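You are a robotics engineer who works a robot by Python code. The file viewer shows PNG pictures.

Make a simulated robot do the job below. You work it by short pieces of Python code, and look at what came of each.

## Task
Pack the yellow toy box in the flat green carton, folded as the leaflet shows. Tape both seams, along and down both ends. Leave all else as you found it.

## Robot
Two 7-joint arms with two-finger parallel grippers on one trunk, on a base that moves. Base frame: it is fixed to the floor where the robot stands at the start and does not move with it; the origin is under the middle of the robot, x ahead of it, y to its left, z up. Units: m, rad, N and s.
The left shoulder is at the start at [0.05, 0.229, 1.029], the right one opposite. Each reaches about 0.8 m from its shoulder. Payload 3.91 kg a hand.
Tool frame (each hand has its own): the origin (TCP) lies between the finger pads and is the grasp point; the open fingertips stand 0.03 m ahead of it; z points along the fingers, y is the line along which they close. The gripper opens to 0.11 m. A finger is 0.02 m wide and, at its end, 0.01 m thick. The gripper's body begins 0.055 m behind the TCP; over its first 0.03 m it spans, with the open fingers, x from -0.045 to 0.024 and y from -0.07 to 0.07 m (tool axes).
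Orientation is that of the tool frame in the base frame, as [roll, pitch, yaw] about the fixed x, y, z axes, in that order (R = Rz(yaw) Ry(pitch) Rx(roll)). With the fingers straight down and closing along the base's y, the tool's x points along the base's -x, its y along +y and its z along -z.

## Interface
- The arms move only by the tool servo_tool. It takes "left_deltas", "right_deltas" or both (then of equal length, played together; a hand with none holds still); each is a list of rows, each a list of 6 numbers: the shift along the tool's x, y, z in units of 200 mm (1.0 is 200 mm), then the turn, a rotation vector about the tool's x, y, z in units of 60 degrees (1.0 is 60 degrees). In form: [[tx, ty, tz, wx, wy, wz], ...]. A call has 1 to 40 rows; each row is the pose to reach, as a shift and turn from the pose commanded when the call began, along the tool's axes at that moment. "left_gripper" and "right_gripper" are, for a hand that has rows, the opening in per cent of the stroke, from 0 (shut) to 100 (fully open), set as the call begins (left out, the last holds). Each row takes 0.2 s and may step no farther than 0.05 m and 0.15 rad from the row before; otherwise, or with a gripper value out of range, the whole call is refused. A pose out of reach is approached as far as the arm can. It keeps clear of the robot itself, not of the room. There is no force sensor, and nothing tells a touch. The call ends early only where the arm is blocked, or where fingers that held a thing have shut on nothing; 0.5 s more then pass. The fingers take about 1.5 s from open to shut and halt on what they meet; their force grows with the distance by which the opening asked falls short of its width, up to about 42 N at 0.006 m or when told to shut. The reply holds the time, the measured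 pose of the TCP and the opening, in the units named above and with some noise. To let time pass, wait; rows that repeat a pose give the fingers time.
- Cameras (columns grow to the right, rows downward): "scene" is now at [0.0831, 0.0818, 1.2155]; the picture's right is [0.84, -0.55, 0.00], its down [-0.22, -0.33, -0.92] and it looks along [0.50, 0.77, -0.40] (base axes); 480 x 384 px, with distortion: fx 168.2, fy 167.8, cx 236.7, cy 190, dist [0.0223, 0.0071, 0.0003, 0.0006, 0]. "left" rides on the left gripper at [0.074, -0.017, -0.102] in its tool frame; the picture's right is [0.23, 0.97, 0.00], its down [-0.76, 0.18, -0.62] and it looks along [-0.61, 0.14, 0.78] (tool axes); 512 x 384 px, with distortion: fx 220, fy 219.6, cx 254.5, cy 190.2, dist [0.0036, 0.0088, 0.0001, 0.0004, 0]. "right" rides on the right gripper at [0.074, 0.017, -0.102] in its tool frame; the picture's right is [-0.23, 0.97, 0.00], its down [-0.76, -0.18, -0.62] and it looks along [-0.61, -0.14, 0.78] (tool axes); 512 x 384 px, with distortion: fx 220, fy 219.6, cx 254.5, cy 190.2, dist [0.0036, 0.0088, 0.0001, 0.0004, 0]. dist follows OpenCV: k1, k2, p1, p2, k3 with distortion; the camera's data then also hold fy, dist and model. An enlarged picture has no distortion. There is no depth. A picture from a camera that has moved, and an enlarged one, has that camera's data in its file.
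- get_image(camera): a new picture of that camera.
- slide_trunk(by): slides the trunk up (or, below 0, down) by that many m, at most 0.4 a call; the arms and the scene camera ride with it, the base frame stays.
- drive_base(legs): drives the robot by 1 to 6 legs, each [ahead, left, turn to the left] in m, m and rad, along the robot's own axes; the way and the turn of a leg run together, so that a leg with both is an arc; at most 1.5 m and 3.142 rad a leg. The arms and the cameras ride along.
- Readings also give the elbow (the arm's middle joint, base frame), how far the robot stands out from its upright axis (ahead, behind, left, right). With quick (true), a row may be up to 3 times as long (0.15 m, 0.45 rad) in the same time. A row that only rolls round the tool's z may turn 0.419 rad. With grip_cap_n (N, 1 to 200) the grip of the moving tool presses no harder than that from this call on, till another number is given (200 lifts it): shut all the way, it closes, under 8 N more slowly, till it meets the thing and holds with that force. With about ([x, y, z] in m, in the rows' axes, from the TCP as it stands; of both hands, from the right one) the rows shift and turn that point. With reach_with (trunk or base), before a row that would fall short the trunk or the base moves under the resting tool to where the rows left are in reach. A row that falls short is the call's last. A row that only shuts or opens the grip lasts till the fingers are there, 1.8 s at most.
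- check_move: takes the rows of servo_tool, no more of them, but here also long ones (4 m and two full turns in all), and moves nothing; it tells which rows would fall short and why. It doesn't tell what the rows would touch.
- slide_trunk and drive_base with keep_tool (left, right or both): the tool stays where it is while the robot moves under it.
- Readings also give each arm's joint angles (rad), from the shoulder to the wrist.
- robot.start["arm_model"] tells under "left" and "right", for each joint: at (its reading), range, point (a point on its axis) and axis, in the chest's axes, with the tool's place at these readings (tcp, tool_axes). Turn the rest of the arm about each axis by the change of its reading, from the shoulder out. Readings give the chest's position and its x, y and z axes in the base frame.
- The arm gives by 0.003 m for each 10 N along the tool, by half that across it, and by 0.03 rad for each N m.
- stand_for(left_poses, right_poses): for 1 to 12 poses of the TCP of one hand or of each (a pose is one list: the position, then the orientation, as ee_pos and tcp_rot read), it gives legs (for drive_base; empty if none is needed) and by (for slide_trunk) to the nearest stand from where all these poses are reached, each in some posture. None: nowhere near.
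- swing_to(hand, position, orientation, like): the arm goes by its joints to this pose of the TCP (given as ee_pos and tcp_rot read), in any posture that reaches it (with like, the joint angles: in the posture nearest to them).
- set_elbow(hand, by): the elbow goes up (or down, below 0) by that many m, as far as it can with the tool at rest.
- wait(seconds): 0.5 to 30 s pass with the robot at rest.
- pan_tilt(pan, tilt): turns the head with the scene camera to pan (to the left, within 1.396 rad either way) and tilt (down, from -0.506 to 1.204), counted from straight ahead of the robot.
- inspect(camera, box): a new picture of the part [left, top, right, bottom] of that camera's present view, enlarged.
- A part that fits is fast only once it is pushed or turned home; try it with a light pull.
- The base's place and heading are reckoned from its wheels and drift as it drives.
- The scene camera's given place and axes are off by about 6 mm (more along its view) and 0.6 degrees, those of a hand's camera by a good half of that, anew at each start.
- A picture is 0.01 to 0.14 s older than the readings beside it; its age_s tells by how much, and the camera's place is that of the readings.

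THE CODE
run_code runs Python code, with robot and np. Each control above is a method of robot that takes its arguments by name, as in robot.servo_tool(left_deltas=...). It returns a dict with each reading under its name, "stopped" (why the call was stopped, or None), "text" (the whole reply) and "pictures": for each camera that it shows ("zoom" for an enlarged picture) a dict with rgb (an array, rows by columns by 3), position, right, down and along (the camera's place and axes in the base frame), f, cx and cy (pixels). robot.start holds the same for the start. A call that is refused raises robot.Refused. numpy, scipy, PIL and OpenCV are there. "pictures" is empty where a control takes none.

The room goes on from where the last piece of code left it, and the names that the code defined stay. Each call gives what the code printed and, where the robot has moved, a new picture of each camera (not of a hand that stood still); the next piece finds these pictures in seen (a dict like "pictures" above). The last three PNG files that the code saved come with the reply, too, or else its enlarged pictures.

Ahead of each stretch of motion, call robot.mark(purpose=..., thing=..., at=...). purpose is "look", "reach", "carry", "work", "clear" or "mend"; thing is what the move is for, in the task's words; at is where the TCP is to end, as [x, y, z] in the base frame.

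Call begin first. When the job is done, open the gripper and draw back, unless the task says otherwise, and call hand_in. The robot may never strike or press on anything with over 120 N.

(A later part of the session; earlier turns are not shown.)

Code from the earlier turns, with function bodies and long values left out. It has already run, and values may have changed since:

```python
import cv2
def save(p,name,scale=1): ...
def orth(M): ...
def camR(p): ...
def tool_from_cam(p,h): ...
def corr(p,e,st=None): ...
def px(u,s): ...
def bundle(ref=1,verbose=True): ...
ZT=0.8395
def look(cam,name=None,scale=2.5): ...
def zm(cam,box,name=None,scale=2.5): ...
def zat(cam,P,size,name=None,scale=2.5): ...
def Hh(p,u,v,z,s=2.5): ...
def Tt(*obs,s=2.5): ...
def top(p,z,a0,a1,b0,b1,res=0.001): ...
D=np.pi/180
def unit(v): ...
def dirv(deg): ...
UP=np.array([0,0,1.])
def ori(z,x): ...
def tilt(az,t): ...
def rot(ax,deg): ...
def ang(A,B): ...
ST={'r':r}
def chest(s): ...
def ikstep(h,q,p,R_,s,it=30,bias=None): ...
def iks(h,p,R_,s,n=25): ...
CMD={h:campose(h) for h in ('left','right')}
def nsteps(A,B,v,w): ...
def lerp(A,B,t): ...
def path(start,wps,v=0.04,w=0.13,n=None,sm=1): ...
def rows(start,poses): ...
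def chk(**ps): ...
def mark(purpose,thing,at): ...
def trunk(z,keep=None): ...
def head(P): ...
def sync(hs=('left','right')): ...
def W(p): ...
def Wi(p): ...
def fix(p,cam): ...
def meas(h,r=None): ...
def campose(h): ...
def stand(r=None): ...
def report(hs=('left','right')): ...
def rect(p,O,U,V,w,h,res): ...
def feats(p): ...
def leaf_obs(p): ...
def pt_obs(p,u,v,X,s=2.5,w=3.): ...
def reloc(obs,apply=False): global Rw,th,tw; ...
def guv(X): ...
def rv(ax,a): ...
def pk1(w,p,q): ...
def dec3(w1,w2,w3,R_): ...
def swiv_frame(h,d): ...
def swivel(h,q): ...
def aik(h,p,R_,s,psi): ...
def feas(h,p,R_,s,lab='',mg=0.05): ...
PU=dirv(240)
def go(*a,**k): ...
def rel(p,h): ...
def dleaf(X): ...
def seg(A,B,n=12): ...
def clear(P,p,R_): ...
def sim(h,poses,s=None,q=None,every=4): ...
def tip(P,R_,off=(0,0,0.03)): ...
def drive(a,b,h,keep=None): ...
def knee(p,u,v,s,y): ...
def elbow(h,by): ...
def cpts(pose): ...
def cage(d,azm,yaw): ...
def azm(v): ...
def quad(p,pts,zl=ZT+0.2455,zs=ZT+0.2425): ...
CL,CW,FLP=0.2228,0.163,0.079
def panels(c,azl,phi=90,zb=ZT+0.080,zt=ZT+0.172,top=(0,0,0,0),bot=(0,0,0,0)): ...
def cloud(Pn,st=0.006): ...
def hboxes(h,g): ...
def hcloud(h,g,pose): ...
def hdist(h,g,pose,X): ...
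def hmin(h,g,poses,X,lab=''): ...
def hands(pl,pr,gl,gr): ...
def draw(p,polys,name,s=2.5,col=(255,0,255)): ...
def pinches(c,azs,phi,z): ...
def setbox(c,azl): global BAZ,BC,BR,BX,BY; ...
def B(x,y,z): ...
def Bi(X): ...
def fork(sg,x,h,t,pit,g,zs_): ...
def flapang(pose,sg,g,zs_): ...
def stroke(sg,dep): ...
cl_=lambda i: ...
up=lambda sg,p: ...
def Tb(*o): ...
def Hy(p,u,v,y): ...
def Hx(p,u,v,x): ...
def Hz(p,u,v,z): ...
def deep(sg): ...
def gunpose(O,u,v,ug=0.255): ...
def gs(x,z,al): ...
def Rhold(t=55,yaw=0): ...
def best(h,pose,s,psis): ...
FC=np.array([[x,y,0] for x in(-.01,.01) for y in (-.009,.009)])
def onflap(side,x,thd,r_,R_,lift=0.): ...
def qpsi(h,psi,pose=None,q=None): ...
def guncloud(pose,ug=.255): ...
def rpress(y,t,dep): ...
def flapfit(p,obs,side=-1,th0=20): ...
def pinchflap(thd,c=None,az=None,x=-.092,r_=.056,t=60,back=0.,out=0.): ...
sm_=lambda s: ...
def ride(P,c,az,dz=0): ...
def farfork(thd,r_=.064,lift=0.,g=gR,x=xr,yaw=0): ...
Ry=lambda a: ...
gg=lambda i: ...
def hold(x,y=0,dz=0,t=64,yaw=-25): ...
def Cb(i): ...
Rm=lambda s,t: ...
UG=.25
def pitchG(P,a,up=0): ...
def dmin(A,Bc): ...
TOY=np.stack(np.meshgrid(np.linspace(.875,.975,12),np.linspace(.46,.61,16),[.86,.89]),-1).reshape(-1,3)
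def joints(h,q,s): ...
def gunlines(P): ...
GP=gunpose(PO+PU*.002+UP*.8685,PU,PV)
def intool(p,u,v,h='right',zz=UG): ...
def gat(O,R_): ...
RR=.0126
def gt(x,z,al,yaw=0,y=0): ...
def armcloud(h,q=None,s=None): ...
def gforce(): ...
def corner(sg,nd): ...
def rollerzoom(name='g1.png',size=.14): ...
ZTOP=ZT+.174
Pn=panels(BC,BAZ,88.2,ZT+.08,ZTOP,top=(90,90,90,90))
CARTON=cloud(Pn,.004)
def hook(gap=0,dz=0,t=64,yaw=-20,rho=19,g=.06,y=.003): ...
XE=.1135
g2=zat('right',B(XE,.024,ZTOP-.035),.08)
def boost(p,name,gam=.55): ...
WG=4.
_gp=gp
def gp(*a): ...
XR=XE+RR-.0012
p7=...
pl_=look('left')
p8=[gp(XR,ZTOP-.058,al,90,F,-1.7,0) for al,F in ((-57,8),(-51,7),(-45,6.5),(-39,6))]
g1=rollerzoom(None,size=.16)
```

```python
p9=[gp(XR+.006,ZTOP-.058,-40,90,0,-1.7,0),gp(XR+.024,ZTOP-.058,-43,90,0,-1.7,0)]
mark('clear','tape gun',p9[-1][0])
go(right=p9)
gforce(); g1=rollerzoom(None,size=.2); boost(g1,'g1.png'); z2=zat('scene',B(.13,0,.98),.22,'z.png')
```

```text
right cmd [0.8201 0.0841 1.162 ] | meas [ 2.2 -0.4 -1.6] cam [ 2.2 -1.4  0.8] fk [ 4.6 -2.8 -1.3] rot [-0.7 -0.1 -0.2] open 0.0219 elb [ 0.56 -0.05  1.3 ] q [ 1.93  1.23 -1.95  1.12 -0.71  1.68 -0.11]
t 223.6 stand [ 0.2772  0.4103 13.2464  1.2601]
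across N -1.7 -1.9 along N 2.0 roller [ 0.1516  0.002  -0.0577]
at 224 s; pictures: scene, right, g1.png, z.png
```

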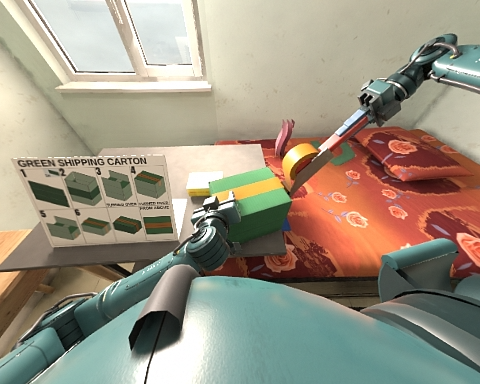

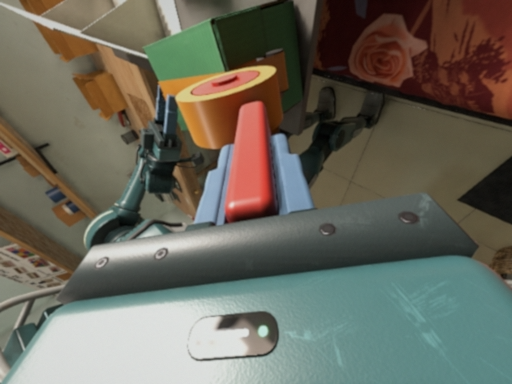

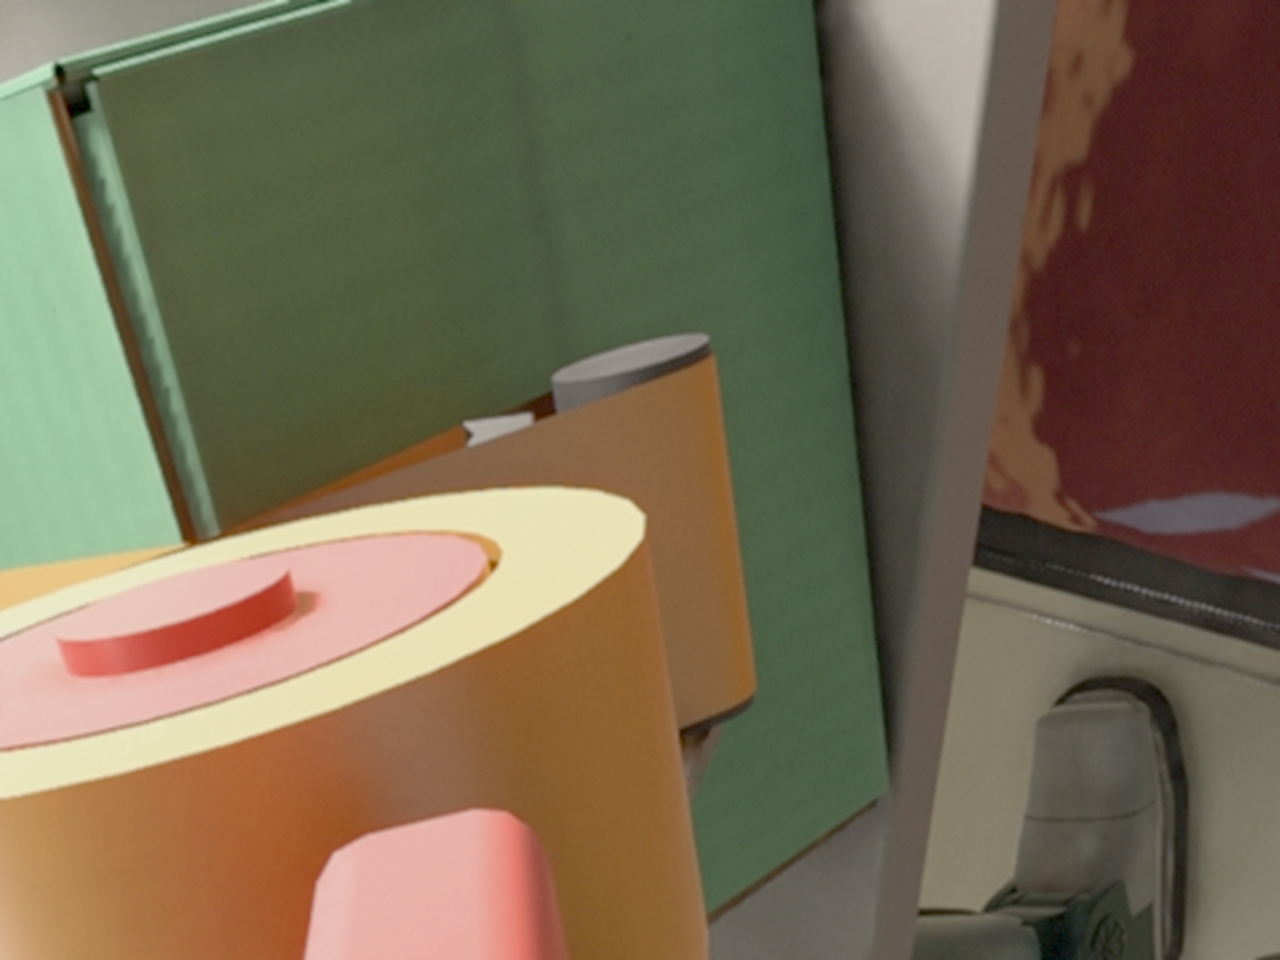

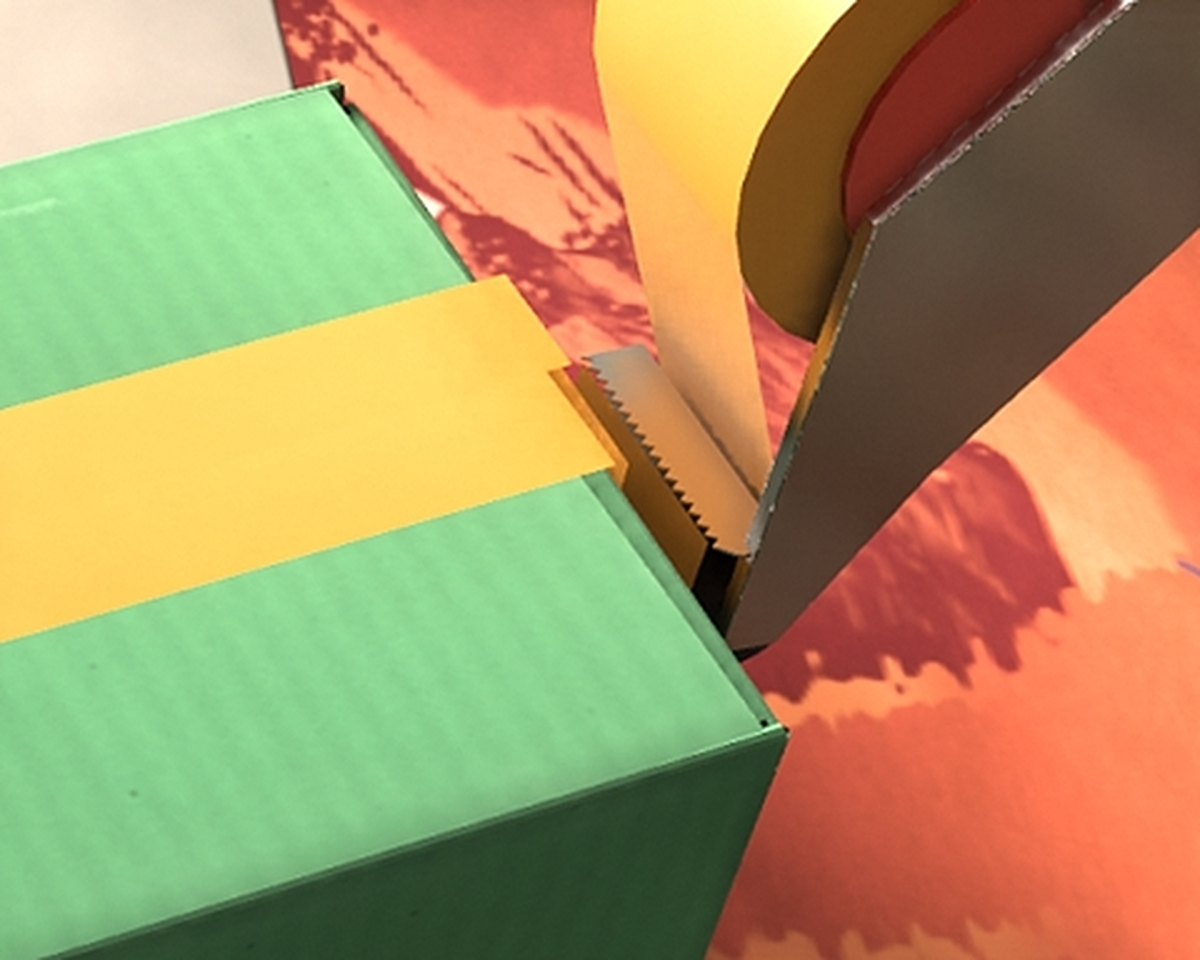

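```python
WG=6.
print('right leg ends',Hx(g1,462,428,XE)-[0,0,ZTOP-ZT])
BOX1=(BC.copy(),BAZ); ZTOP2=ZT+.096
for c,az in (((.738,.38),-73),((.735,.375),-70),((.735,.375),-66),((.728,.37),-73)):
    setbox(c,az); print(c,az,'gun-leaflet',[round(dleaf(guncloud(gs(-.131,ZTOP2-d,a))).min(),3) for d,a in ((.052,8),(.052,14),(0,8))],'corners',[B(sx*.1135,-.083,0)[:2].round(3) for sx in (-1,1)])
setbox(*BOX1)
GPu=(GP[0]+UP*.002,GP[1])
pk=path(CMD['right'],[gat([.87,.215,.975],lerp(CMD['right'],pitchG(GP,30),.3)[1]),gat([1.0,.33,.94],pitchG(GP,25)[1]),pitchG(GP,5,.025),GPu],w=.14)
q=sim('right',pk,every=3)
print([(round(dmin(guncloud(p),CARTON)*1e3),round(dmin(guncloud(p),TOY)*1e3),round((guncloud(p)[:,2].min()-ZT)*1e3)) for p in pk])
Rf=ori(-BX,UP)
def lowpinch(x,y=-.0815,z=.017): return tip(B(x,y,ZT+z),Rf)
pb=path(GPu,[(GP[0]+PU*.085,GP[1]),lowpinch(.15),lowpinch(.125)],w=.14)
q=sim('right',pb+[lowpinch(.087)],q=q,every=3)
hmin('right',.04,pb,CARTON); hmin('right',.04,pb,guncloud(GP),'gun')
```

```text
right leg ends [ 0.1135  0.0233 -0.0599]
(0.738, 0.38) -73 gun-leaflet [np.float64(0.015), np.float64(0.01), np.float64(0.039)] corners [array([0.625, 0.464]), array([0.692, 0.247])]
(0.735, 0.375) -70 gun-leaflet [np.float64(0.03), np.float64(0.025), np.float64(0.053)] corners [array([0.618, 0.453]), array([0.696, 0.24 ])]
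(0.735, 0.375) -66 gun-leaflet [np.float64(0.044), np.float64(0.039), np.float64(0.066)] corners [array([0.613, 0.445]), array([0.705, 0.238])]
(0.728, 0.37) -73 gun-leaflet [np.float64(0.028), np.float64(0.022), np.float64(0.051)] corners [array([0.615, 0.454]), array([0.682, 0.237])]
0 [0.829 0.079 1.168] q [ 1.95  1.26 -1.93  1.16 -0.74  1.63 -0.19] psi 93 elb [ 0.55 -0.06  1.29] wr [ 0.85 -0.05  1.31] 
3 [0.848 0.083 1.156] q [ 1.91  1.36 -1.89  1.3  -0.77  1.36 -0.49] psi 92 elb [ 0.53 -0.07  1.28] wr [ 0.82 -0.05  1.29] 
6 [0.854 0.118 1.099] q [ 1.74  1.45 -1.91  1.51 -0.65  0.91 -0.92] psi 98 elb [ 0.5  -0.09  1.26] wr [ 0.79 -0.02  1.21] 
9 [0.863 0.155 1.035] q [ 1.43  1.39 -1.89  1.53 -0.09  0.61 -1.76] psi 109 elb [ 0.52 -0.08  1.24] wr [0.78 0.   1.11] 
12 [0.893 0.204 0.941] q [ 0.98  1.05 -1.69  1.15  0.51  0.81 -2.4 ] psi 114 elb [ 0.58 -0.02  1.16] wr [0.8  0.04 0.97] 
14 [0.901 0.218 0.87 ] q [ 0.79  0.69 -1.63  0.57  0.61  1.18 -2.46] psi 115 elb [0.59 0.06 1.08] wr [0.81 0.05 0.87] 
right leaflet clearance [0.511 0.509 0.4  ] [14 14 13]
[(33, 232, 105), (44, 234, 107), (48, 232, 105), (35, 219, 96), (19, 202, 84), (8, 185, 76), (1, 168, 71), (0, 154, 68), (2, 138, 66), (2, 121, 62), (9, 102, 53), (27, 84, 42), (38, 67, 31), (47, 51, 18), (51, 49, 1)]
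0 [0.882 0.185 0.87 ] q [ 0.76  0.77 -1.62  0.62  0.61  1.22 -2.47] psi 119 elb [0.58 0.04 1.09] wr [0.79 0.02 0.87] 
3 [0.817 0.152 0.865] q [ 0.72  0.82 -1.7   0.57  0.49  1.5  -2.45] psi 128 elb [0.57 0.02 1.09] wr [ 0.76 -0.03  0.87] 
6 [0.746 0.165 0.859] q [ 0.75  0.77 -1.82  0.5   0.28  1.78 -2.49] psi 134 elb [0.58 0.04 1.09] wr [ 0.77 -0.02  0.86] 
9 [0.696 0.231 0.856] q [ 0.82  0.84 -1.88  0.88  0.16  1.58 -2.56] psi 130 elb [0.58 0.02 1.1 ] wr [0.75 0.05 0.86] 
right leaflet clearance [0.528 0.52  0.345] [0 9 9]
 right {'f+': (15, 8), 'f-': (27, 8), 'F+': (42, 8), 'F-': (49, 8), 'body': (97, 0), 'side': (123, 8), 'wrist': (145, 8), 'cam': (132, 8)}
gun right {'f+': (9, 1), 'f-': (11, 0), 'F+': (11, 0), 'F-': (11, 0), 'body': (48, 0), 'side': (71, 0), 'wrist': (93, 0), 'cam': (89, 0)}
at 224 s; pictures: none, as the robot has not moved
```

```python
GPu=(GP[0]+UP*.001,GP[1])
pk=path(CMD['right'],[gat([.91,.21,.97],lerp(CMD['right'],pitchG(GP,30),.22)[1]),gat([1.035,.315,.945],pitchG(GP,27)[1]),pitchG(GP,5,.025),(GP[0]+UP*.01,GP[1])],w=.14)+[GPu]
q=sim('right',pk,every=30); assert ST['short']==0
dd=[(round(dmin(guncloud(p),CARTON)*1e3),round((guncloud(p)[:,2].min()-ZT)*1e3)) for p in pk]; print(dd); assert min(d[0] for d in dd)>=22
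mark('carry','tape gun',GPu[0])
go(right=pk)
g1=rollerzoom(size=.14); pr_=look('right'); draw(pr_,gunlines(GP),'r.png')
```

```text
0 [0.857 0.076 1.168] q [ 1.9   1.15 -1.93  0.96 -0.7   1.68 -0.26] psi 97 elb [ 0.58 -0.04  1.3 ] wr [ 0.88 -0.05  1.31] 
15 [0.901 0.218 0.87 ] q [ 0.73  0.69 -1.41  0.56  0.42  1.16 -2.41] psi 105 elb [0.59 0.06 1.07] wr [0.81 0.05 0.87] 
right leaflet clearance [0.512 0.509 0.4  ] [15 15 13]
[(43, 106), (59, 105), (56, 98), (45, 87), (34, 78), (28, 72), (26, 69), (25, 69), (26, 69), (27, 66), (31, 57), (40, 45), (46, 34), (48, 22), (51, 9), (51, 0)]
right cmd [0.9013 0.2178 0.8695] | meas [ 1.  -0.   0.5] cam [-0.8  3.2  2.3] fk [ 2.5 -0.4 -0.4] rot [0.  0.4 0.2] open 0.0219 elb [0.59 0.07 1.07] q [ 0.73  0.67 -1.39  0.53  0.38  1.17 -2.38]
t 228.0 stand [ 0.2772  0.4103 13.2464  1.2596]
at 228 s; pictures: scene, right, g1.png, r.png
```

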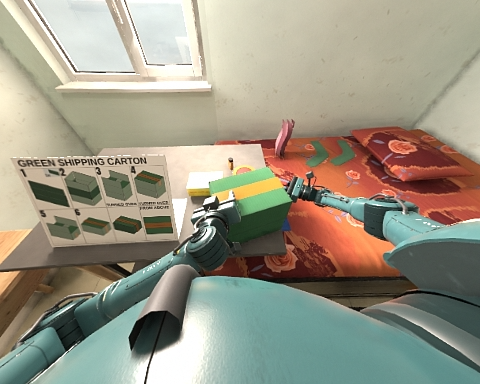

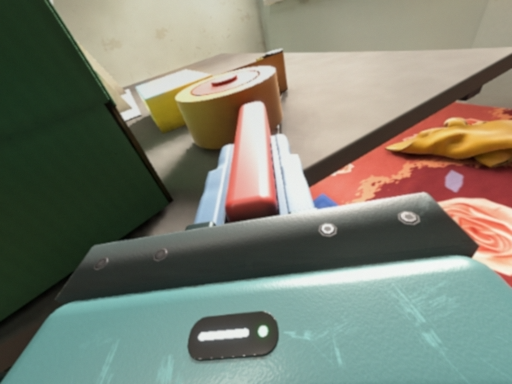

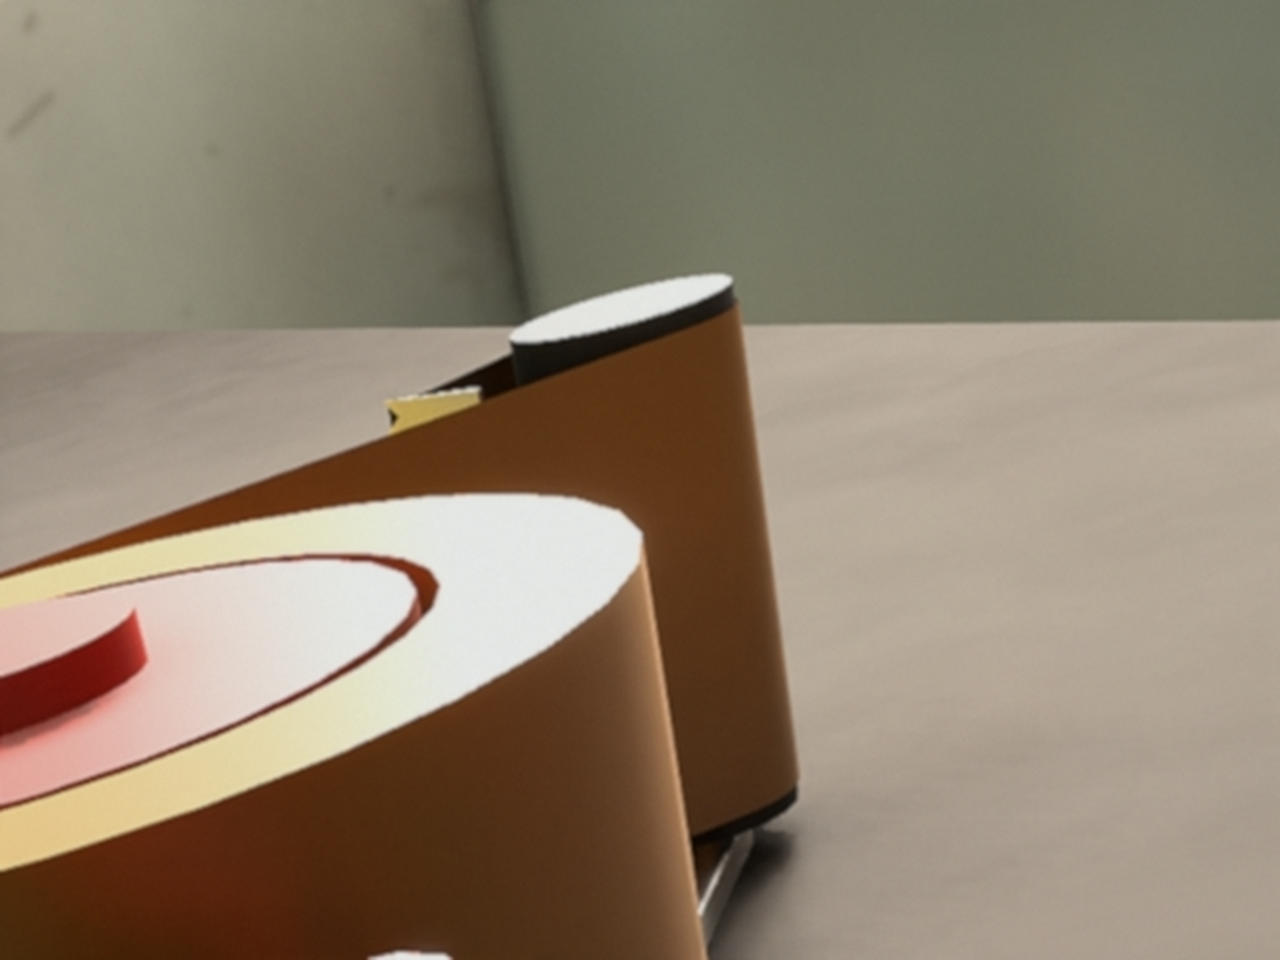

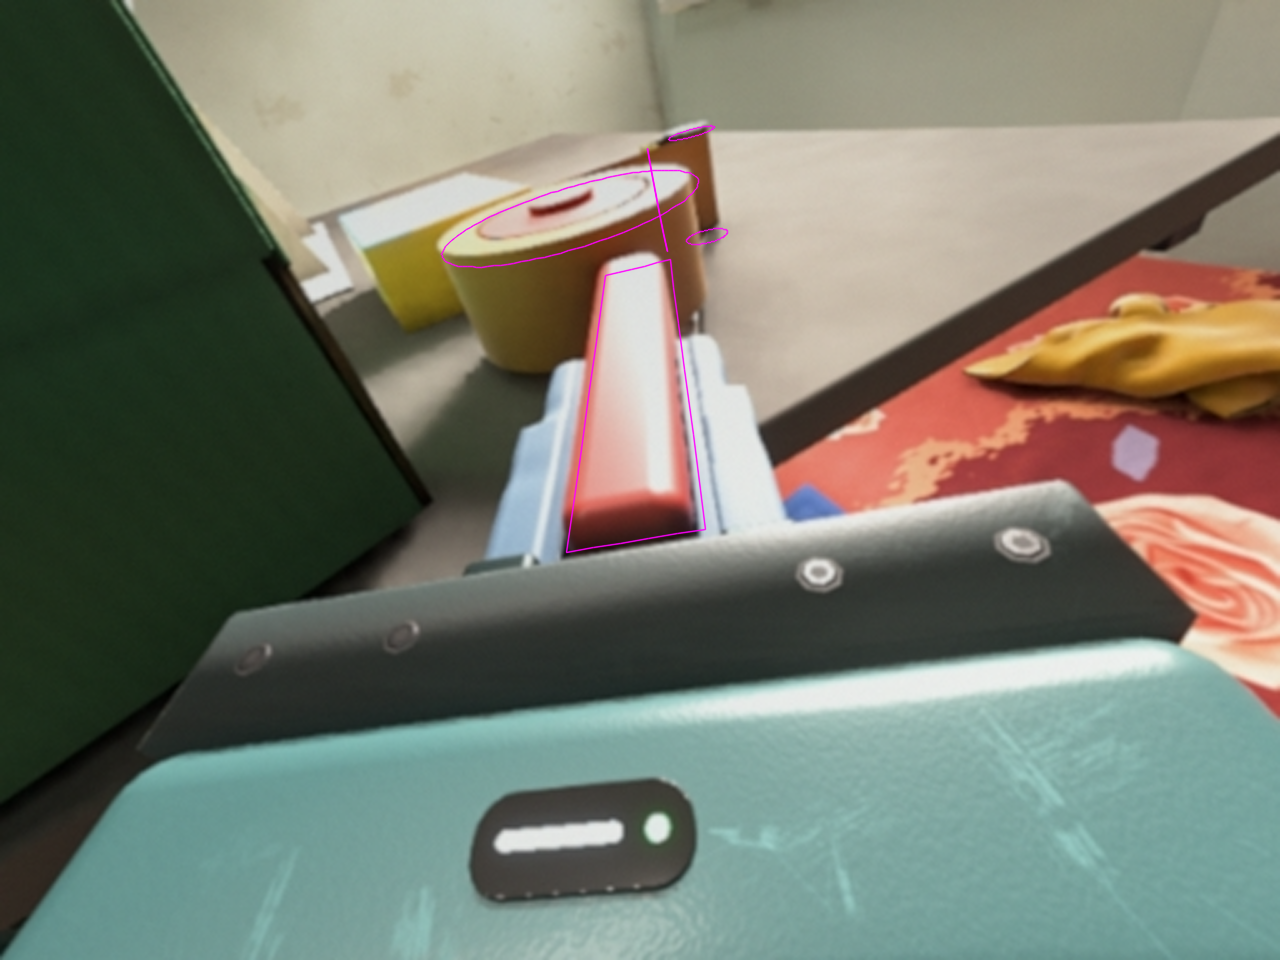

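```python
pb=path(GPu,[(GP[0]+PU*.03+UP*.045,GP[1]),lowpinch(.15,-.06,.035),lowpinch(.122)],w=.14)
hmin('right',.04,pb,CARTON); hmin('right',.04,pb,guncloud(GP),'gun')
PP=lowpinch(.086)
C2=np.array([.737,.377]); AZ2=-69; HC=(ZTOP-ZT)/2
def flip(rho,lift,s,P=None):
    "the hand's pose and the map of carton points, with the carton turned by rho about its long axis"
    P=PP if P is None else P; c0=B(0,0,ZT+HC); c=c0+np.r_[(C2-BC[:2])*s,lift]; Q=rot(UP,(AZ2-BAZ)*s)@rot(BX,-rho)
    return (c+Q@(P[0]-c0),Q@P[1]),(lambda X:c+(X-c0)@Q.T)
FL=[(0,.012,0),(3,.03,0),(10,.045,.03),(22,.058,.1),(37,.064,.18),(54,.065,.27),(72,.065,.37),(90,.065,.47),(108,.064,.57),(126,.061,.68),(143,.056,.78),(158,.047,.87),(169,.036,.94),(176,.024,.98),(180,.012,1),(180,.004,1)]
def sagged(sg):
    h=B(0,-CW/2,ZT+.08); return h+(CARTON-h)@rot(BX,-sg).T
for r_,l,s in FL:
    sg=1.4*.9*(.082*np.cos(r_*D)+.035*np.sin(r_*D))/.5/D; X=np.vstack([flip(r_,l,s)[1](sagged(a)) for a in (0,sg)])
    print(r_,round(sg),'table',round((X[:,2].min()-ZT)*1e3),'gun',round(dmin(guncloud(GP),X)*1e3),'toy',round(dmin(TOY,X)*1e3),'leaf',round(dleaf(X).min()*1e3))
q=sim('right',pb+[PP]+[flip(*f)[0] for f in FL],every=3)
```

```text
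right {'f+': (12, 8), 'f-': (26, 8), 'F+': (39, 8), 'F-': (47, 8), 'body': (83, 0), 'side': (120, 8), 'wrist': (132, 0), 'cam': (129, 8)}
gun right {'f+': (6, 0), 'f-': (12, 0), 'F+': (6, 0), 'F-': (11, 0), 'body': (29, 0), 'side': (52, 0), 'wrist': (74, 0), 'cam': (89, 0)}
0 12 table -19 gun 51 toy 74 leaf 122
3 12 table -4 gun 54 toy 77 leaf 120
10 13 table 4 gun 62 toy 86 leaf 118
22 13 table 11 gun 72 toy 97 leaf 116
37 12 table 19 gun 70 toy 93 leaf 116
54 11 table 33 gun 56 toy 79 leaf 115
72 8 table 48 gun 48 toy 71 leaf 114
90 5 table 63 gun 44 toy 73 leaf 108
108 1 table 46 gun 64 toy 94 leaf 102
126 -3 table 30 gun 65 toy 94 leaf 103
143 -6 table 17 gun 54 toy 80 leaf 104
158 -9 table 6 gun 35 toy 54 leaf 106
169 -11 table -2 gun 24 toy 46 leaf 106
176 -11 table -10 gun 30 toy 54 leaf 106
180 -12 table -19 gun 35 toy 58 leaf 104
180 -12 table -27 gun 33 toy 60 leaf 104
0 [0.889 0.202 0.895] q [ 0.71  0.84 -1.38  0.79  0.39  1.09 -2.41] psi 105 elb [0.57 0.02 1.09] wr [0.8  0.04 0.89] 
3 [0.827 0.186 0.898] q [ 0.73  0.89 -1.47  0.76  0.24  1.39 -2.35] psi 113 elb [0.57 0.01 1.1 ] wr [ 0.79 -0.    0.9 ] 
6 [0.756 0.18  0.88 ] q [ 0.75  0.81 -1.58  0.58  0.05  1.75 -2.39] psi 118 elb [0.58 0.03 1.09] wr [ 0.79 -0.01  0.88] 
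9 [0.696 0.232 0.856] q [ 0.7   0.85 -1.62  0.89 -0.02  1.57 -2.47] psi 118 elb [0.57 0.02 1.09] wr [0.75 0.05 0.86] 
12 [0.685 0.229 0.917] q [ 0.79  1.06 -1.64  1.23 -0.01  1.44 -2.24] psi 118 elb [ 0.55 -0.03  1.14] wr [0.74 0.05 0.92] 
15 [0.676 0.227 1.016] q [ 1.04  1.3  -1.73  1.59 -0.01  1.35 -1.32] psi 114 elb [ 0.53 -0.07  1.21] wr [0.73 0.05 1.02] 
18 [0.737 0.249 1.09 ] q [ 1.31  1.22 -1.77  1.51  0.02  1.38 -0.15] psi 106 elb [ 0.56 -0.05  1.22] wr [0.8  0.07 1.09] 
21 [0.824 0.284 1.069] q [ 1.36  0.86 -1.9   1.    0.16  1.57  0.7 ] psi 112 elb [0.63 0.03 1.21] wr [0.89 0.11 1.07] 
24 [0.855 0.298 1.009] q [ 1.2   0.54 -1.95  0.43  0.26  1.82  1.03] psi 119 elb [0.66 0.12 1.15] wr [0.92 0.12 1.01] 
25 [0.855 0.298 1.001] q [ 1.17  0.5  -1.95  0.34  0.26  1.86  1.03] psi 119 elb [0.66 0.13 1.14] wr [0.92 0.12 1.  ] 
right leaflet clearance [0.445 0.44  0.287] [25 25 23]
at 228 s; pictures: none, as the robot has not moved
```

```python
mark('clear','tape gun',pb[1][0])
go(right=[GPu],rg=.044,quiet=True)
go(right=pb[:3],quiet=True)
mark('reach','lower near flap of the green carton',PP[0])
go(right=pb[3:],rg=.018); report(['left'])
pr_=look('right'); draw(rel(pr_,'right'),Pn[[2,3,5]],'r.png'); g1=zat('right',B(.11,-.0815,ZT+.017),.09); boost(g1,'g1.png'); z2=zat('scene',B(.11,-.08,ZT+.03),.16,'z.png')
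```

```text
right cmd [0.7059 0.1978 0.8565] | meas [-0.2 -1.3  1.3] cam [ 0.4 -1.5  3.1] fk [ 2.8 -2.6  0.7] rot [-0.2  0.1  0.3] open 0.0177 elb [0.57 0.03 1.09] q [ 0.71  0.82 -1.63  0.7  -0.01  1.73 -2.47]
t 232.5 stand [ 0.2772  0.4103 13.2464  1.2598]
left cmd [0.6912 0.4534 1.0234] | meas [ 2.1 -0.   0.9] cam [ 0.5 -0.4  1.3] fk [ 3.  -3.1  1.1] rot [-0.6 -0.3  0.2] open 0.0603 elb [0.42 0.73 1.  ] q [ 0.55  0.2  -1.26  2.07 -0.37 -1.44  1.38]
t 232.5 stand [ 0.2772  0.4103 13.2464  1.2598]
at 233 s; pictures: scene, right, r.png, g1.png, z.png
```

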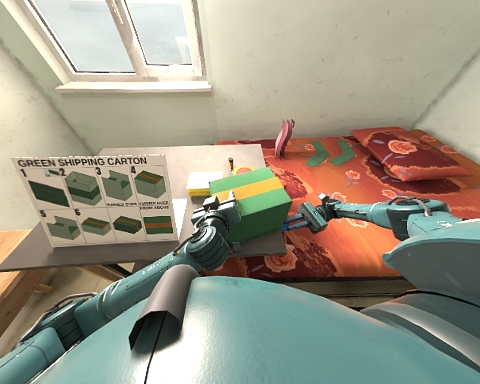

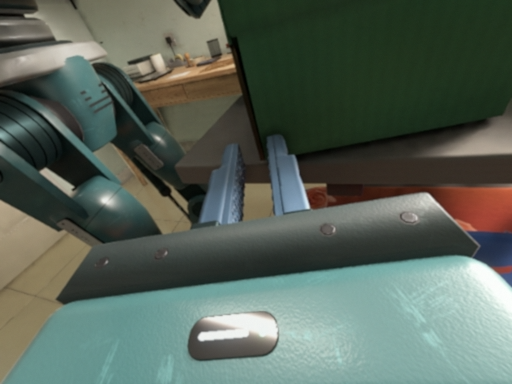

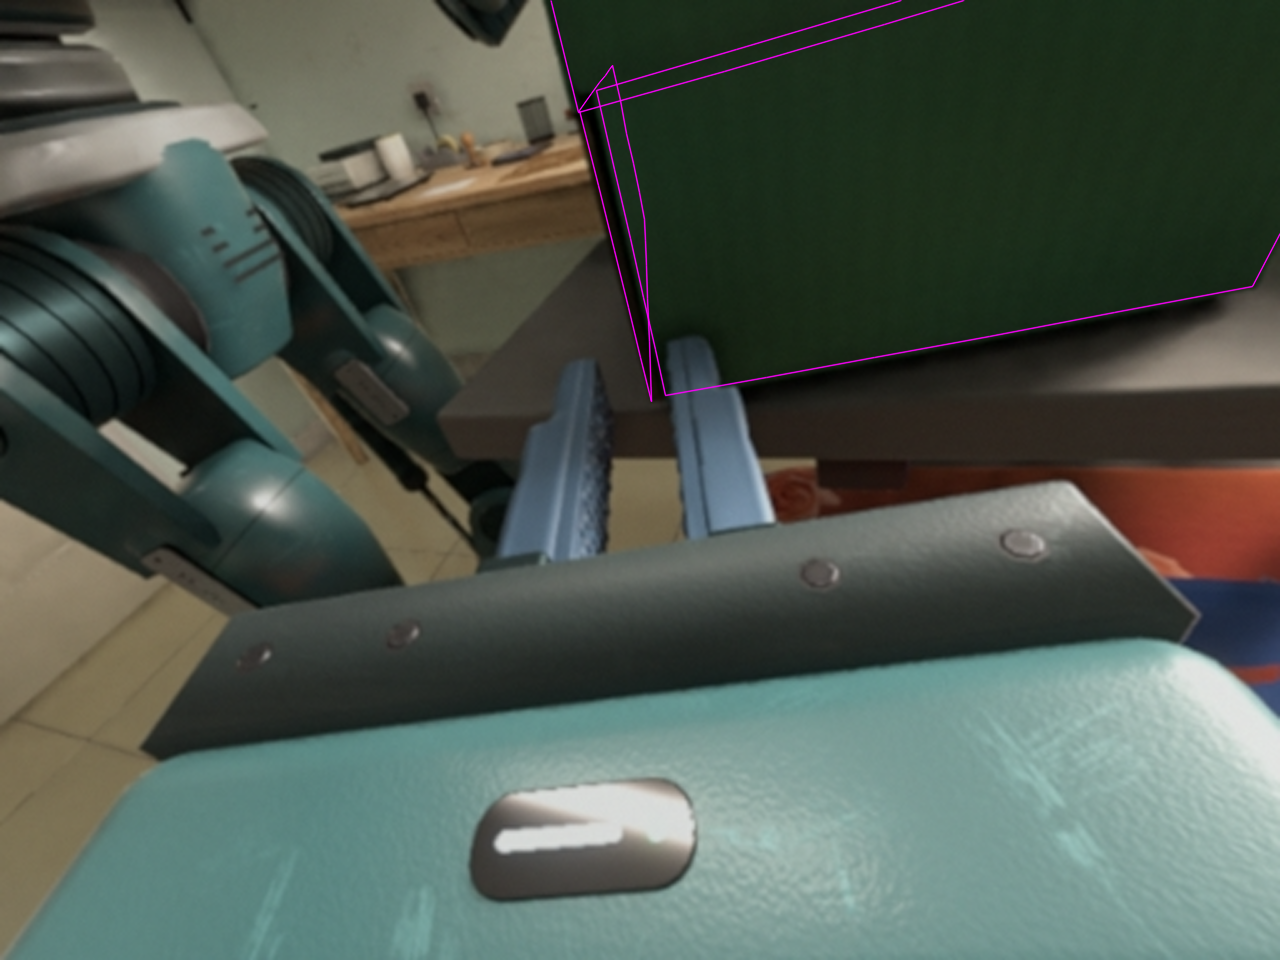

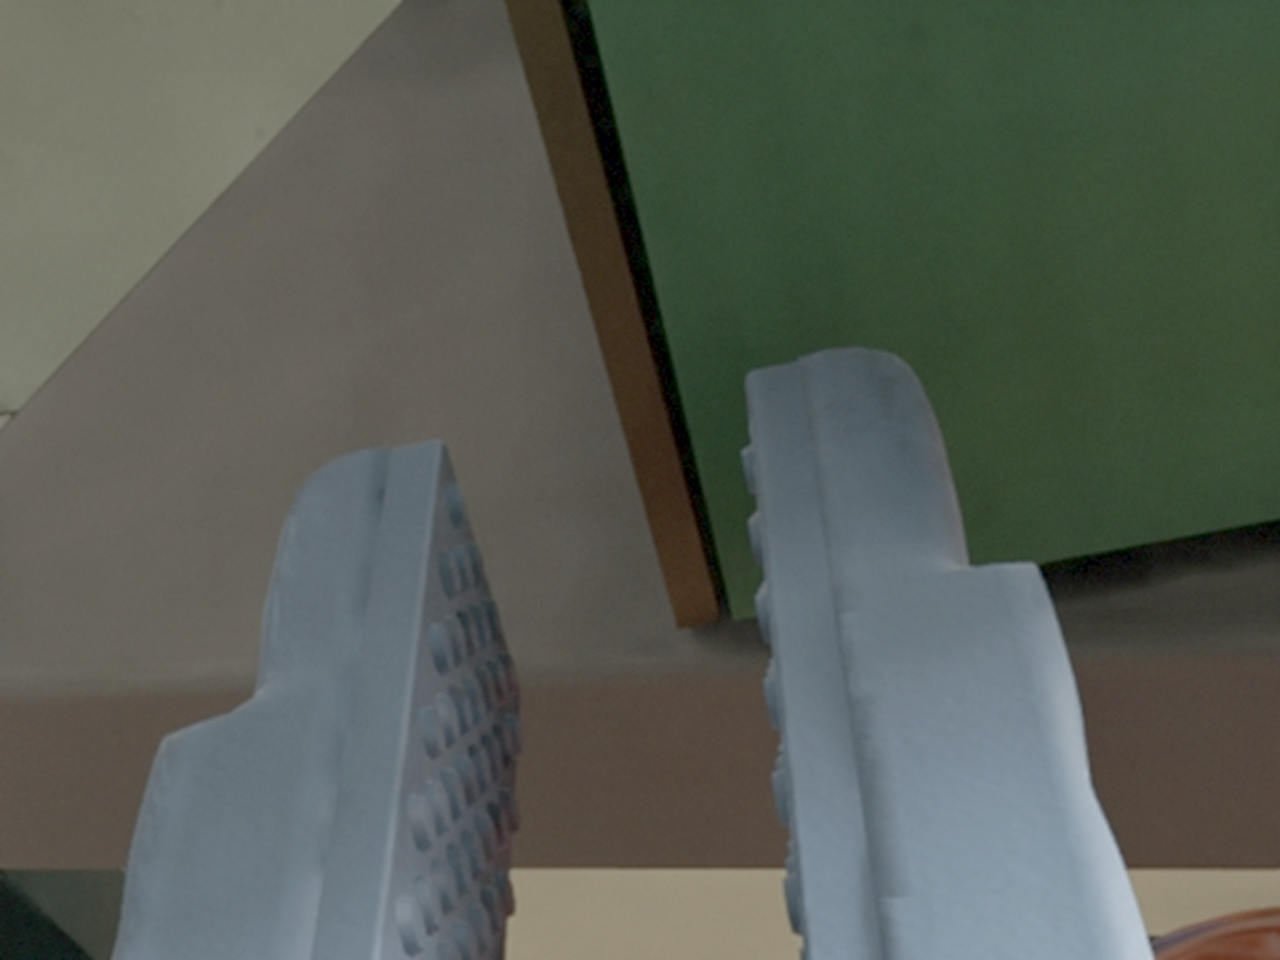

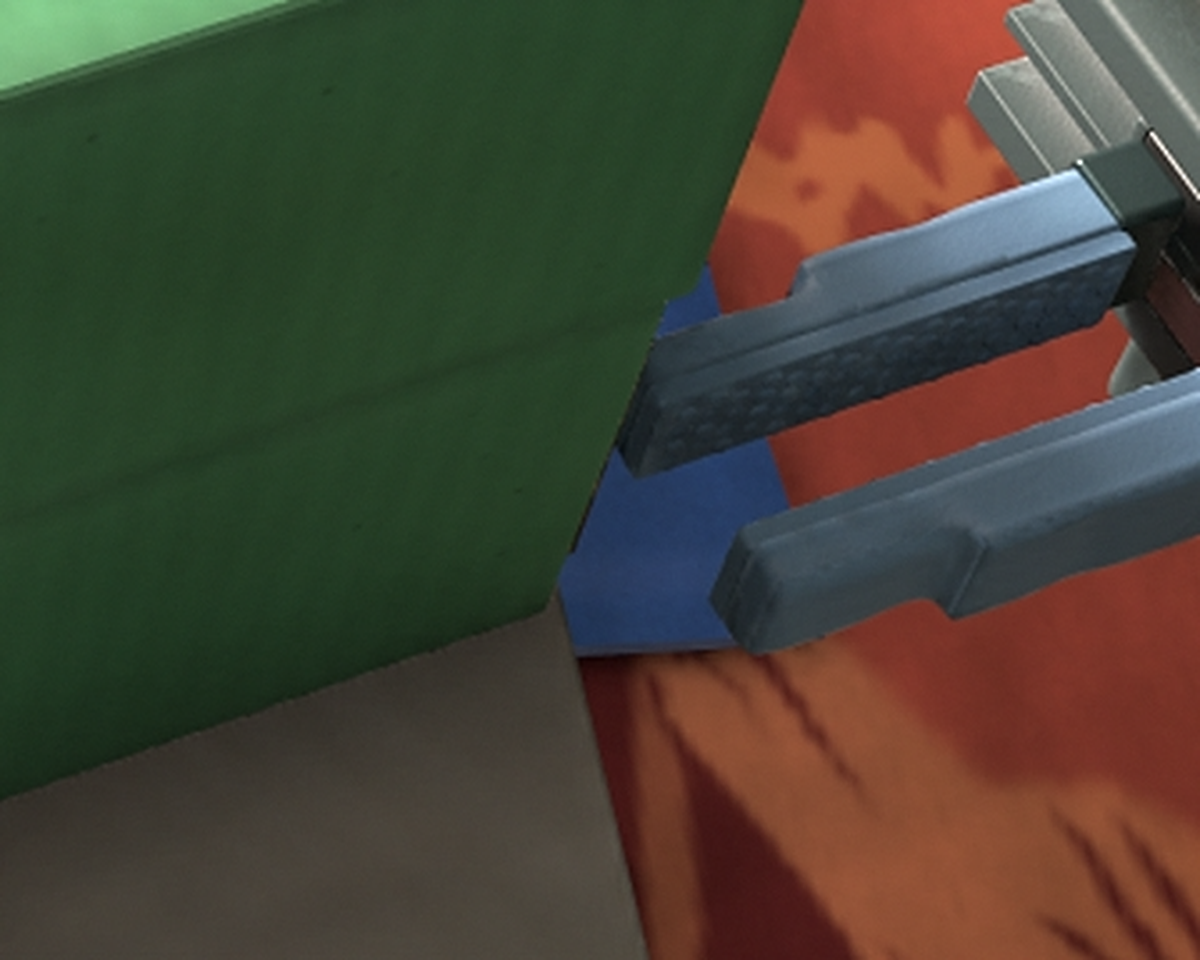

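```python
cr,e=Tb((g1,679,628),(z2,545,610)); f1,_=Tb((g1,443,440),(z2,752,525)); f2,_=Tb((g1,747,372),(z2,665,401)); fm=(f1+f2)/2
print(cr,e,f1,f2)
dy=cr[1]+.0015-fm[1]; dx=cr[0]-.02-fm[0]; print(dx,dy); assert abs(dy)<.005 and -.046<dx<-.03
PP=lowpinch(.122+dx,-.0815+dy)
pe=[lowpinch(.112,-.0815+dy),lowpinch(.098,-.0815+dy),PP]
go(right=pe,left=[(CMD['left'][0]-UP*.0015,CMD['left'][1])],quiet=True)
go(right=[PP],rg=0); report(['left'])
pr_=look('right'); boost(pr_,'r.png'); z2=zat('scene',B(.02,-.04,ZT+.08),.4); draw(z2,Pn[[0,1,2,7]],'z.png')
chk(right=[flip(*f)[0] for f in FL])
```

```text
[ 0.1059 -0.0823  0.002 ] 0.0004 [ 0.1253 -0.0919  0.0302] [ 0.1242 -0.072   0.0301]
-0.03880193291028747 0.0011606858062177816
right cmd [0.696  0.2353 0.8565] | meas [-1.  -2.7 -1.4] cam [ 0.3 -1.9 -0.1] fk [ 2.2 -4.8 -0.9] rot [ 0.2 -0.4 -0.1] open 0.0021 elb [0.57 0.02 1.09] q [ 0.7   0.84 -1.61  0.86 -0.02  1.59 -2.48]
t 234.3 stand [ 0.2772  0.4103 13.2464  1.2605]
left cmd [0.6912 0.4534 1.0219] | meas [2.1 0.4 2.8] cam [2.  0.9 3.5] fk [ 4.1 -1.9  3. ] rot [-0.4 -0.8  0.5] open 0.0606 elb [0.43 0.73 1.  ] q [ 0.55  0.2  -1.26  2.07 -0.37 -1.44  1.38]
t 234.3 stand [ 0.2772  0.4103 13.2464  1.2605]
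right right hand would fall short: row 15, 16 (row 15: joint 6, 7 at its end (1 is at the shoulder); short by 0.006 m and 1.85 rad; another posture of the arm reaches the last pose; with reach_with the robot looks for a place from which the rows are in reach)
at 234 s; pictures: scene, right, r.png, z.png
```

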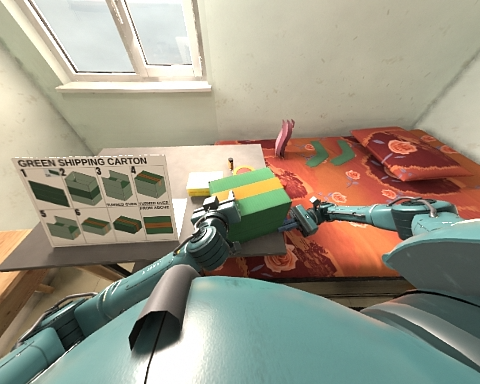

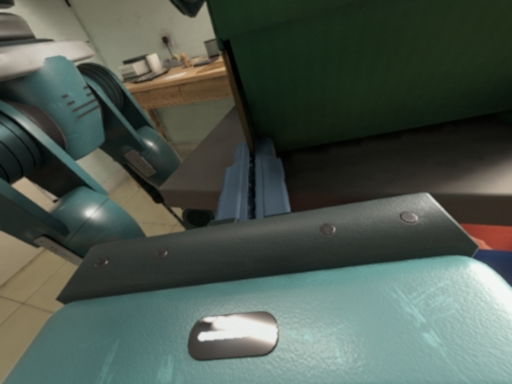

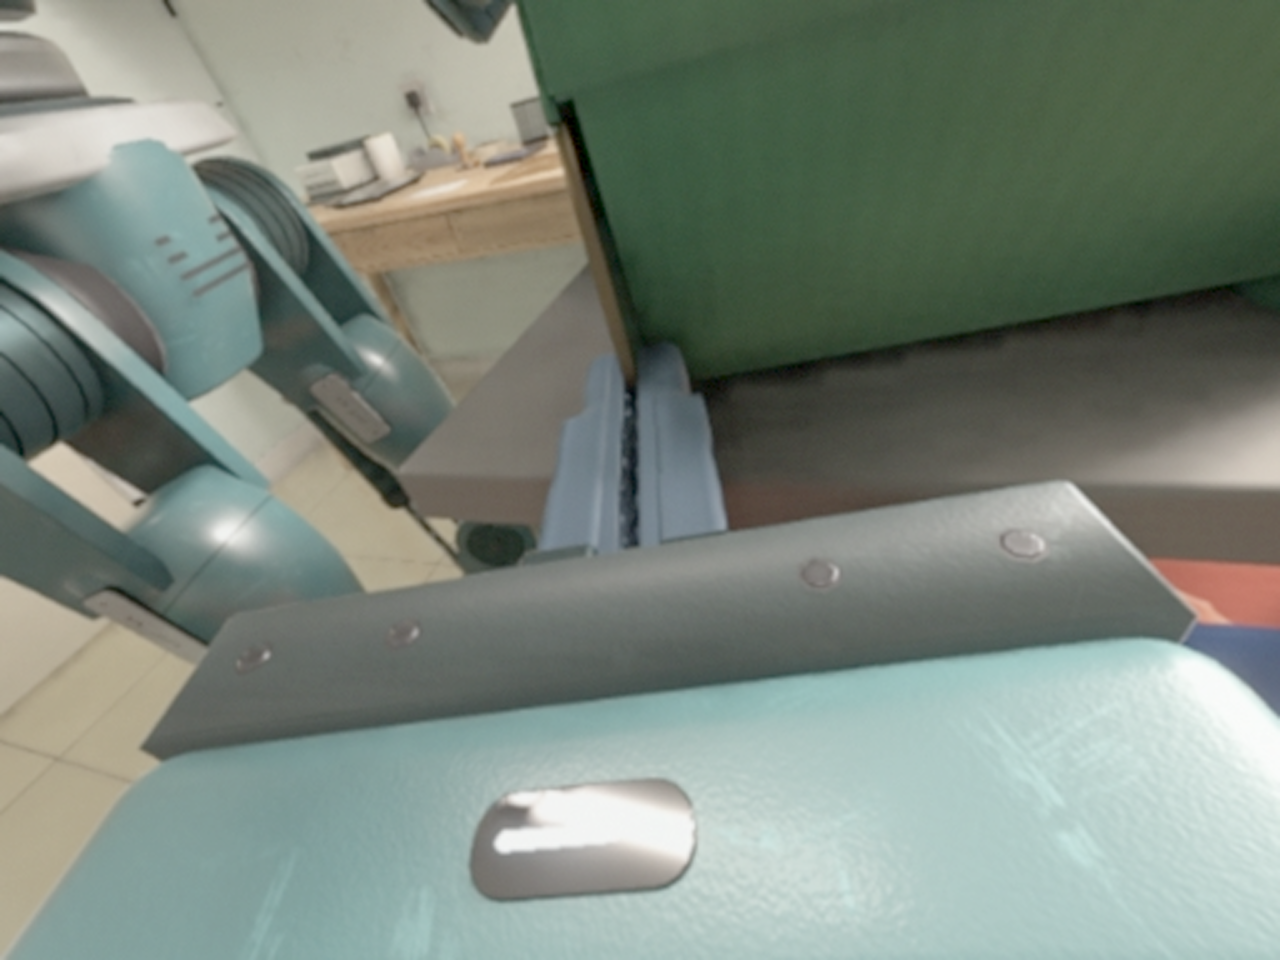

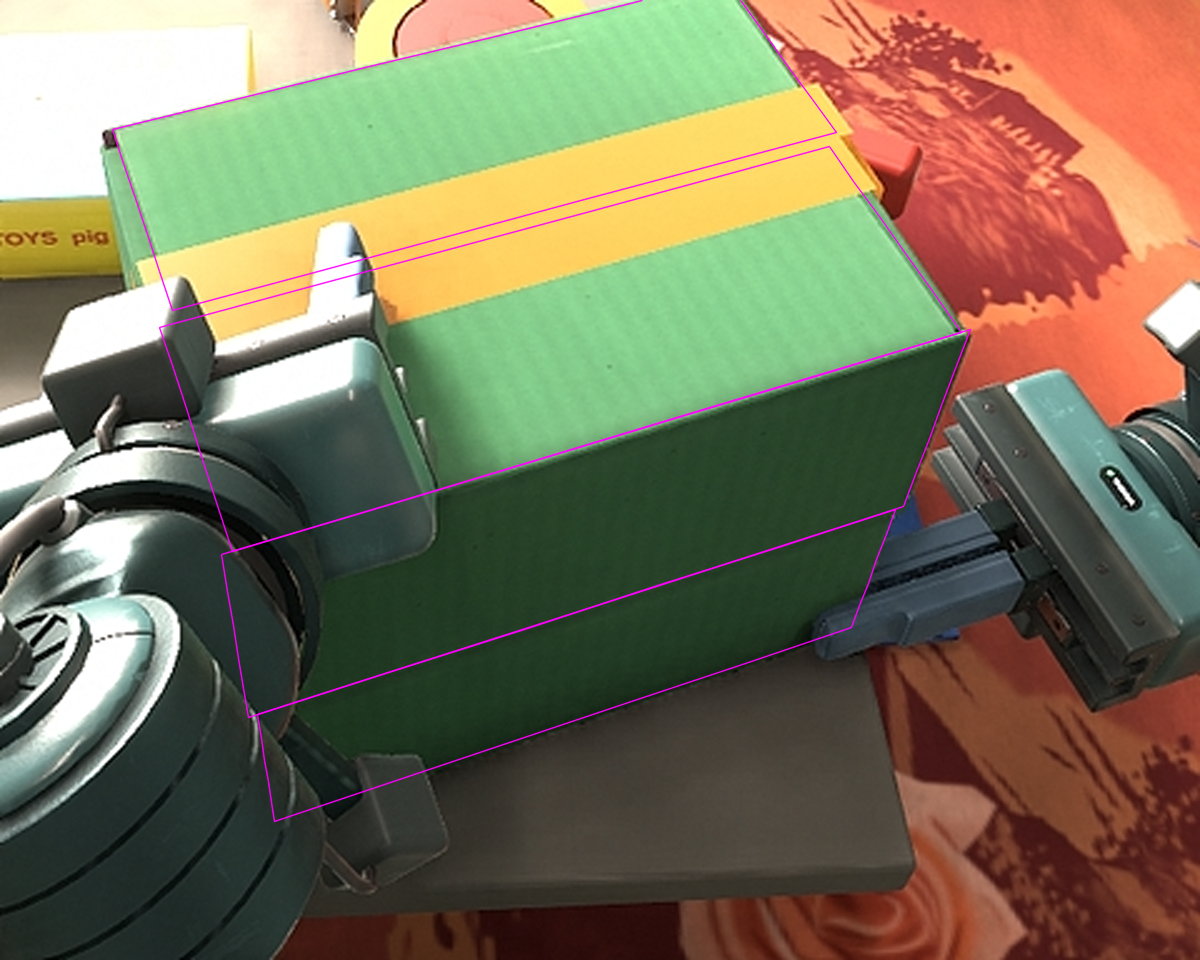

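```python
def stopper(gap,y=.035,z=.082,t=60,yaw=-48):
    o=(BC.copy(),BAZ); setbox(C2,AZ2); R_=Rhold(t,yaw); ex=((FC@R_.T)@BX).max(); P=tip(B(-XE-gap-ex,y,ZT+z),R_); setbox(*o); return P
SW=stopper(.03,.0,.095); SS=stopper(.002)
pl=path(CMD['left'],[hook(.008,.014),hook(.075,.014,rho=8,yaw=-32,y=-.02),SW],n=8)
gg=lambda i:max(0,.06-.0145*i)
print([round(min(hdist('left',gg(i),p,CARTON).values())*1e3) for i,p in enumerate(pl)],[round(dleaf(hcloud('left',gg(i),p)).min()*1e3) for i,p in enumerate(pl+[SS])],hcloud('left',0,SS)[:,2].min()-ZT)
F_=np.array(FL); rhos=np.r_[np.linspace(10,170,21)[1:],175,179,180,180]
FL2=[(r_,np.interp(r_,F_[:15,0],F_[:15,1]),np.interp(r_,F_[:15,0],F_[:15,2])) for r_ in rhos]; FL2[-2]=(180,.010,1); FL2[-1]=(180,.003,1)
print('left-carton',min(min(hdist('left',0,SW,flip(*f)[1](CARTON)).values()) for f in FL2))
sim('left',pl+[SS],every=4); assert ST['short']==0
assert min(dleaf(hcloud('left',0,p)).min() for p in pl+[SS])>.025
mark('carry','green carton',flip(*FL2[-1])[0][0])
go(left=pl,lg=0,right=[PP]*5+[flip(*f)[0] for f in FL[:3]])
z2=zat('scene',B(.0,0,ZT+.14),.45); M=flip(*FL[2])[1]; draw(z2,[M(Pn[i]) for i in (0,1,2,7)],'z.png')
```

```text
[9, 13, 13, 24, 37, 39, 40, 41] [120, 120, 121, 122, 120, 109, 98, 84, 44] 0.050933358006418405
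left-carton 0.03121580899991504
0 [0.684 0.466 1.036] q [ 0.57  0.27 -1.25  2.16 -0.31 -1.46  1.33] psi 40 elb [0.42 0.74 1.01] wr [0.51 0.48 1.12] 
4 [0.645 0.52  1.028] q [ 0.6   0.65 -1.27  2.37 -0.13 -1.18  1.15] psi 55 elb [0.38 0.85 1.05] wr [0.48 0.57 1.11] 
8 [0.702 0.518 0.936] q [ 0.69  0.64 -1.39  1.99 -0.02 -0.73  1.  ] psi 66 elb [0.4  0.85 1.06] wr [0.56 0.59 1.03] 
left leaflet clearance [0.227 0.141 0.042] [0 8 8]
left cmd [0.6589 0.5319 0.9495] | meas [-2.1 -1.   0.6] cam [-1.6 -1.6 -0.2] fk [-0.1 -3.1  0.7] rot [-0.3  0.1  0.1] open 0.0004 elb [0.37 0.87 1.07] q [ 0.64  0.74 -1.39  2.15 -0.09 -0.79  1.03]
right cmd [0.6857 0.2324 0.9165] | meas [ 0.1 -0.6 -0.8] cam [-0.4  1.1  0.6] fk [ 1.7 -2.  -0.5] rot [0.1 0.4 0.1] open 0.002 elb [ 0.55 -0.02  1.14] q [ 0.78  1.05 -1.62  1.21 -0.02  1.45 -2.22]
t 236.9 stand [ 0.2772  0.4103 13.2464  1.261 ]
at 237 s; pictures: scene, right, left, z.png
```

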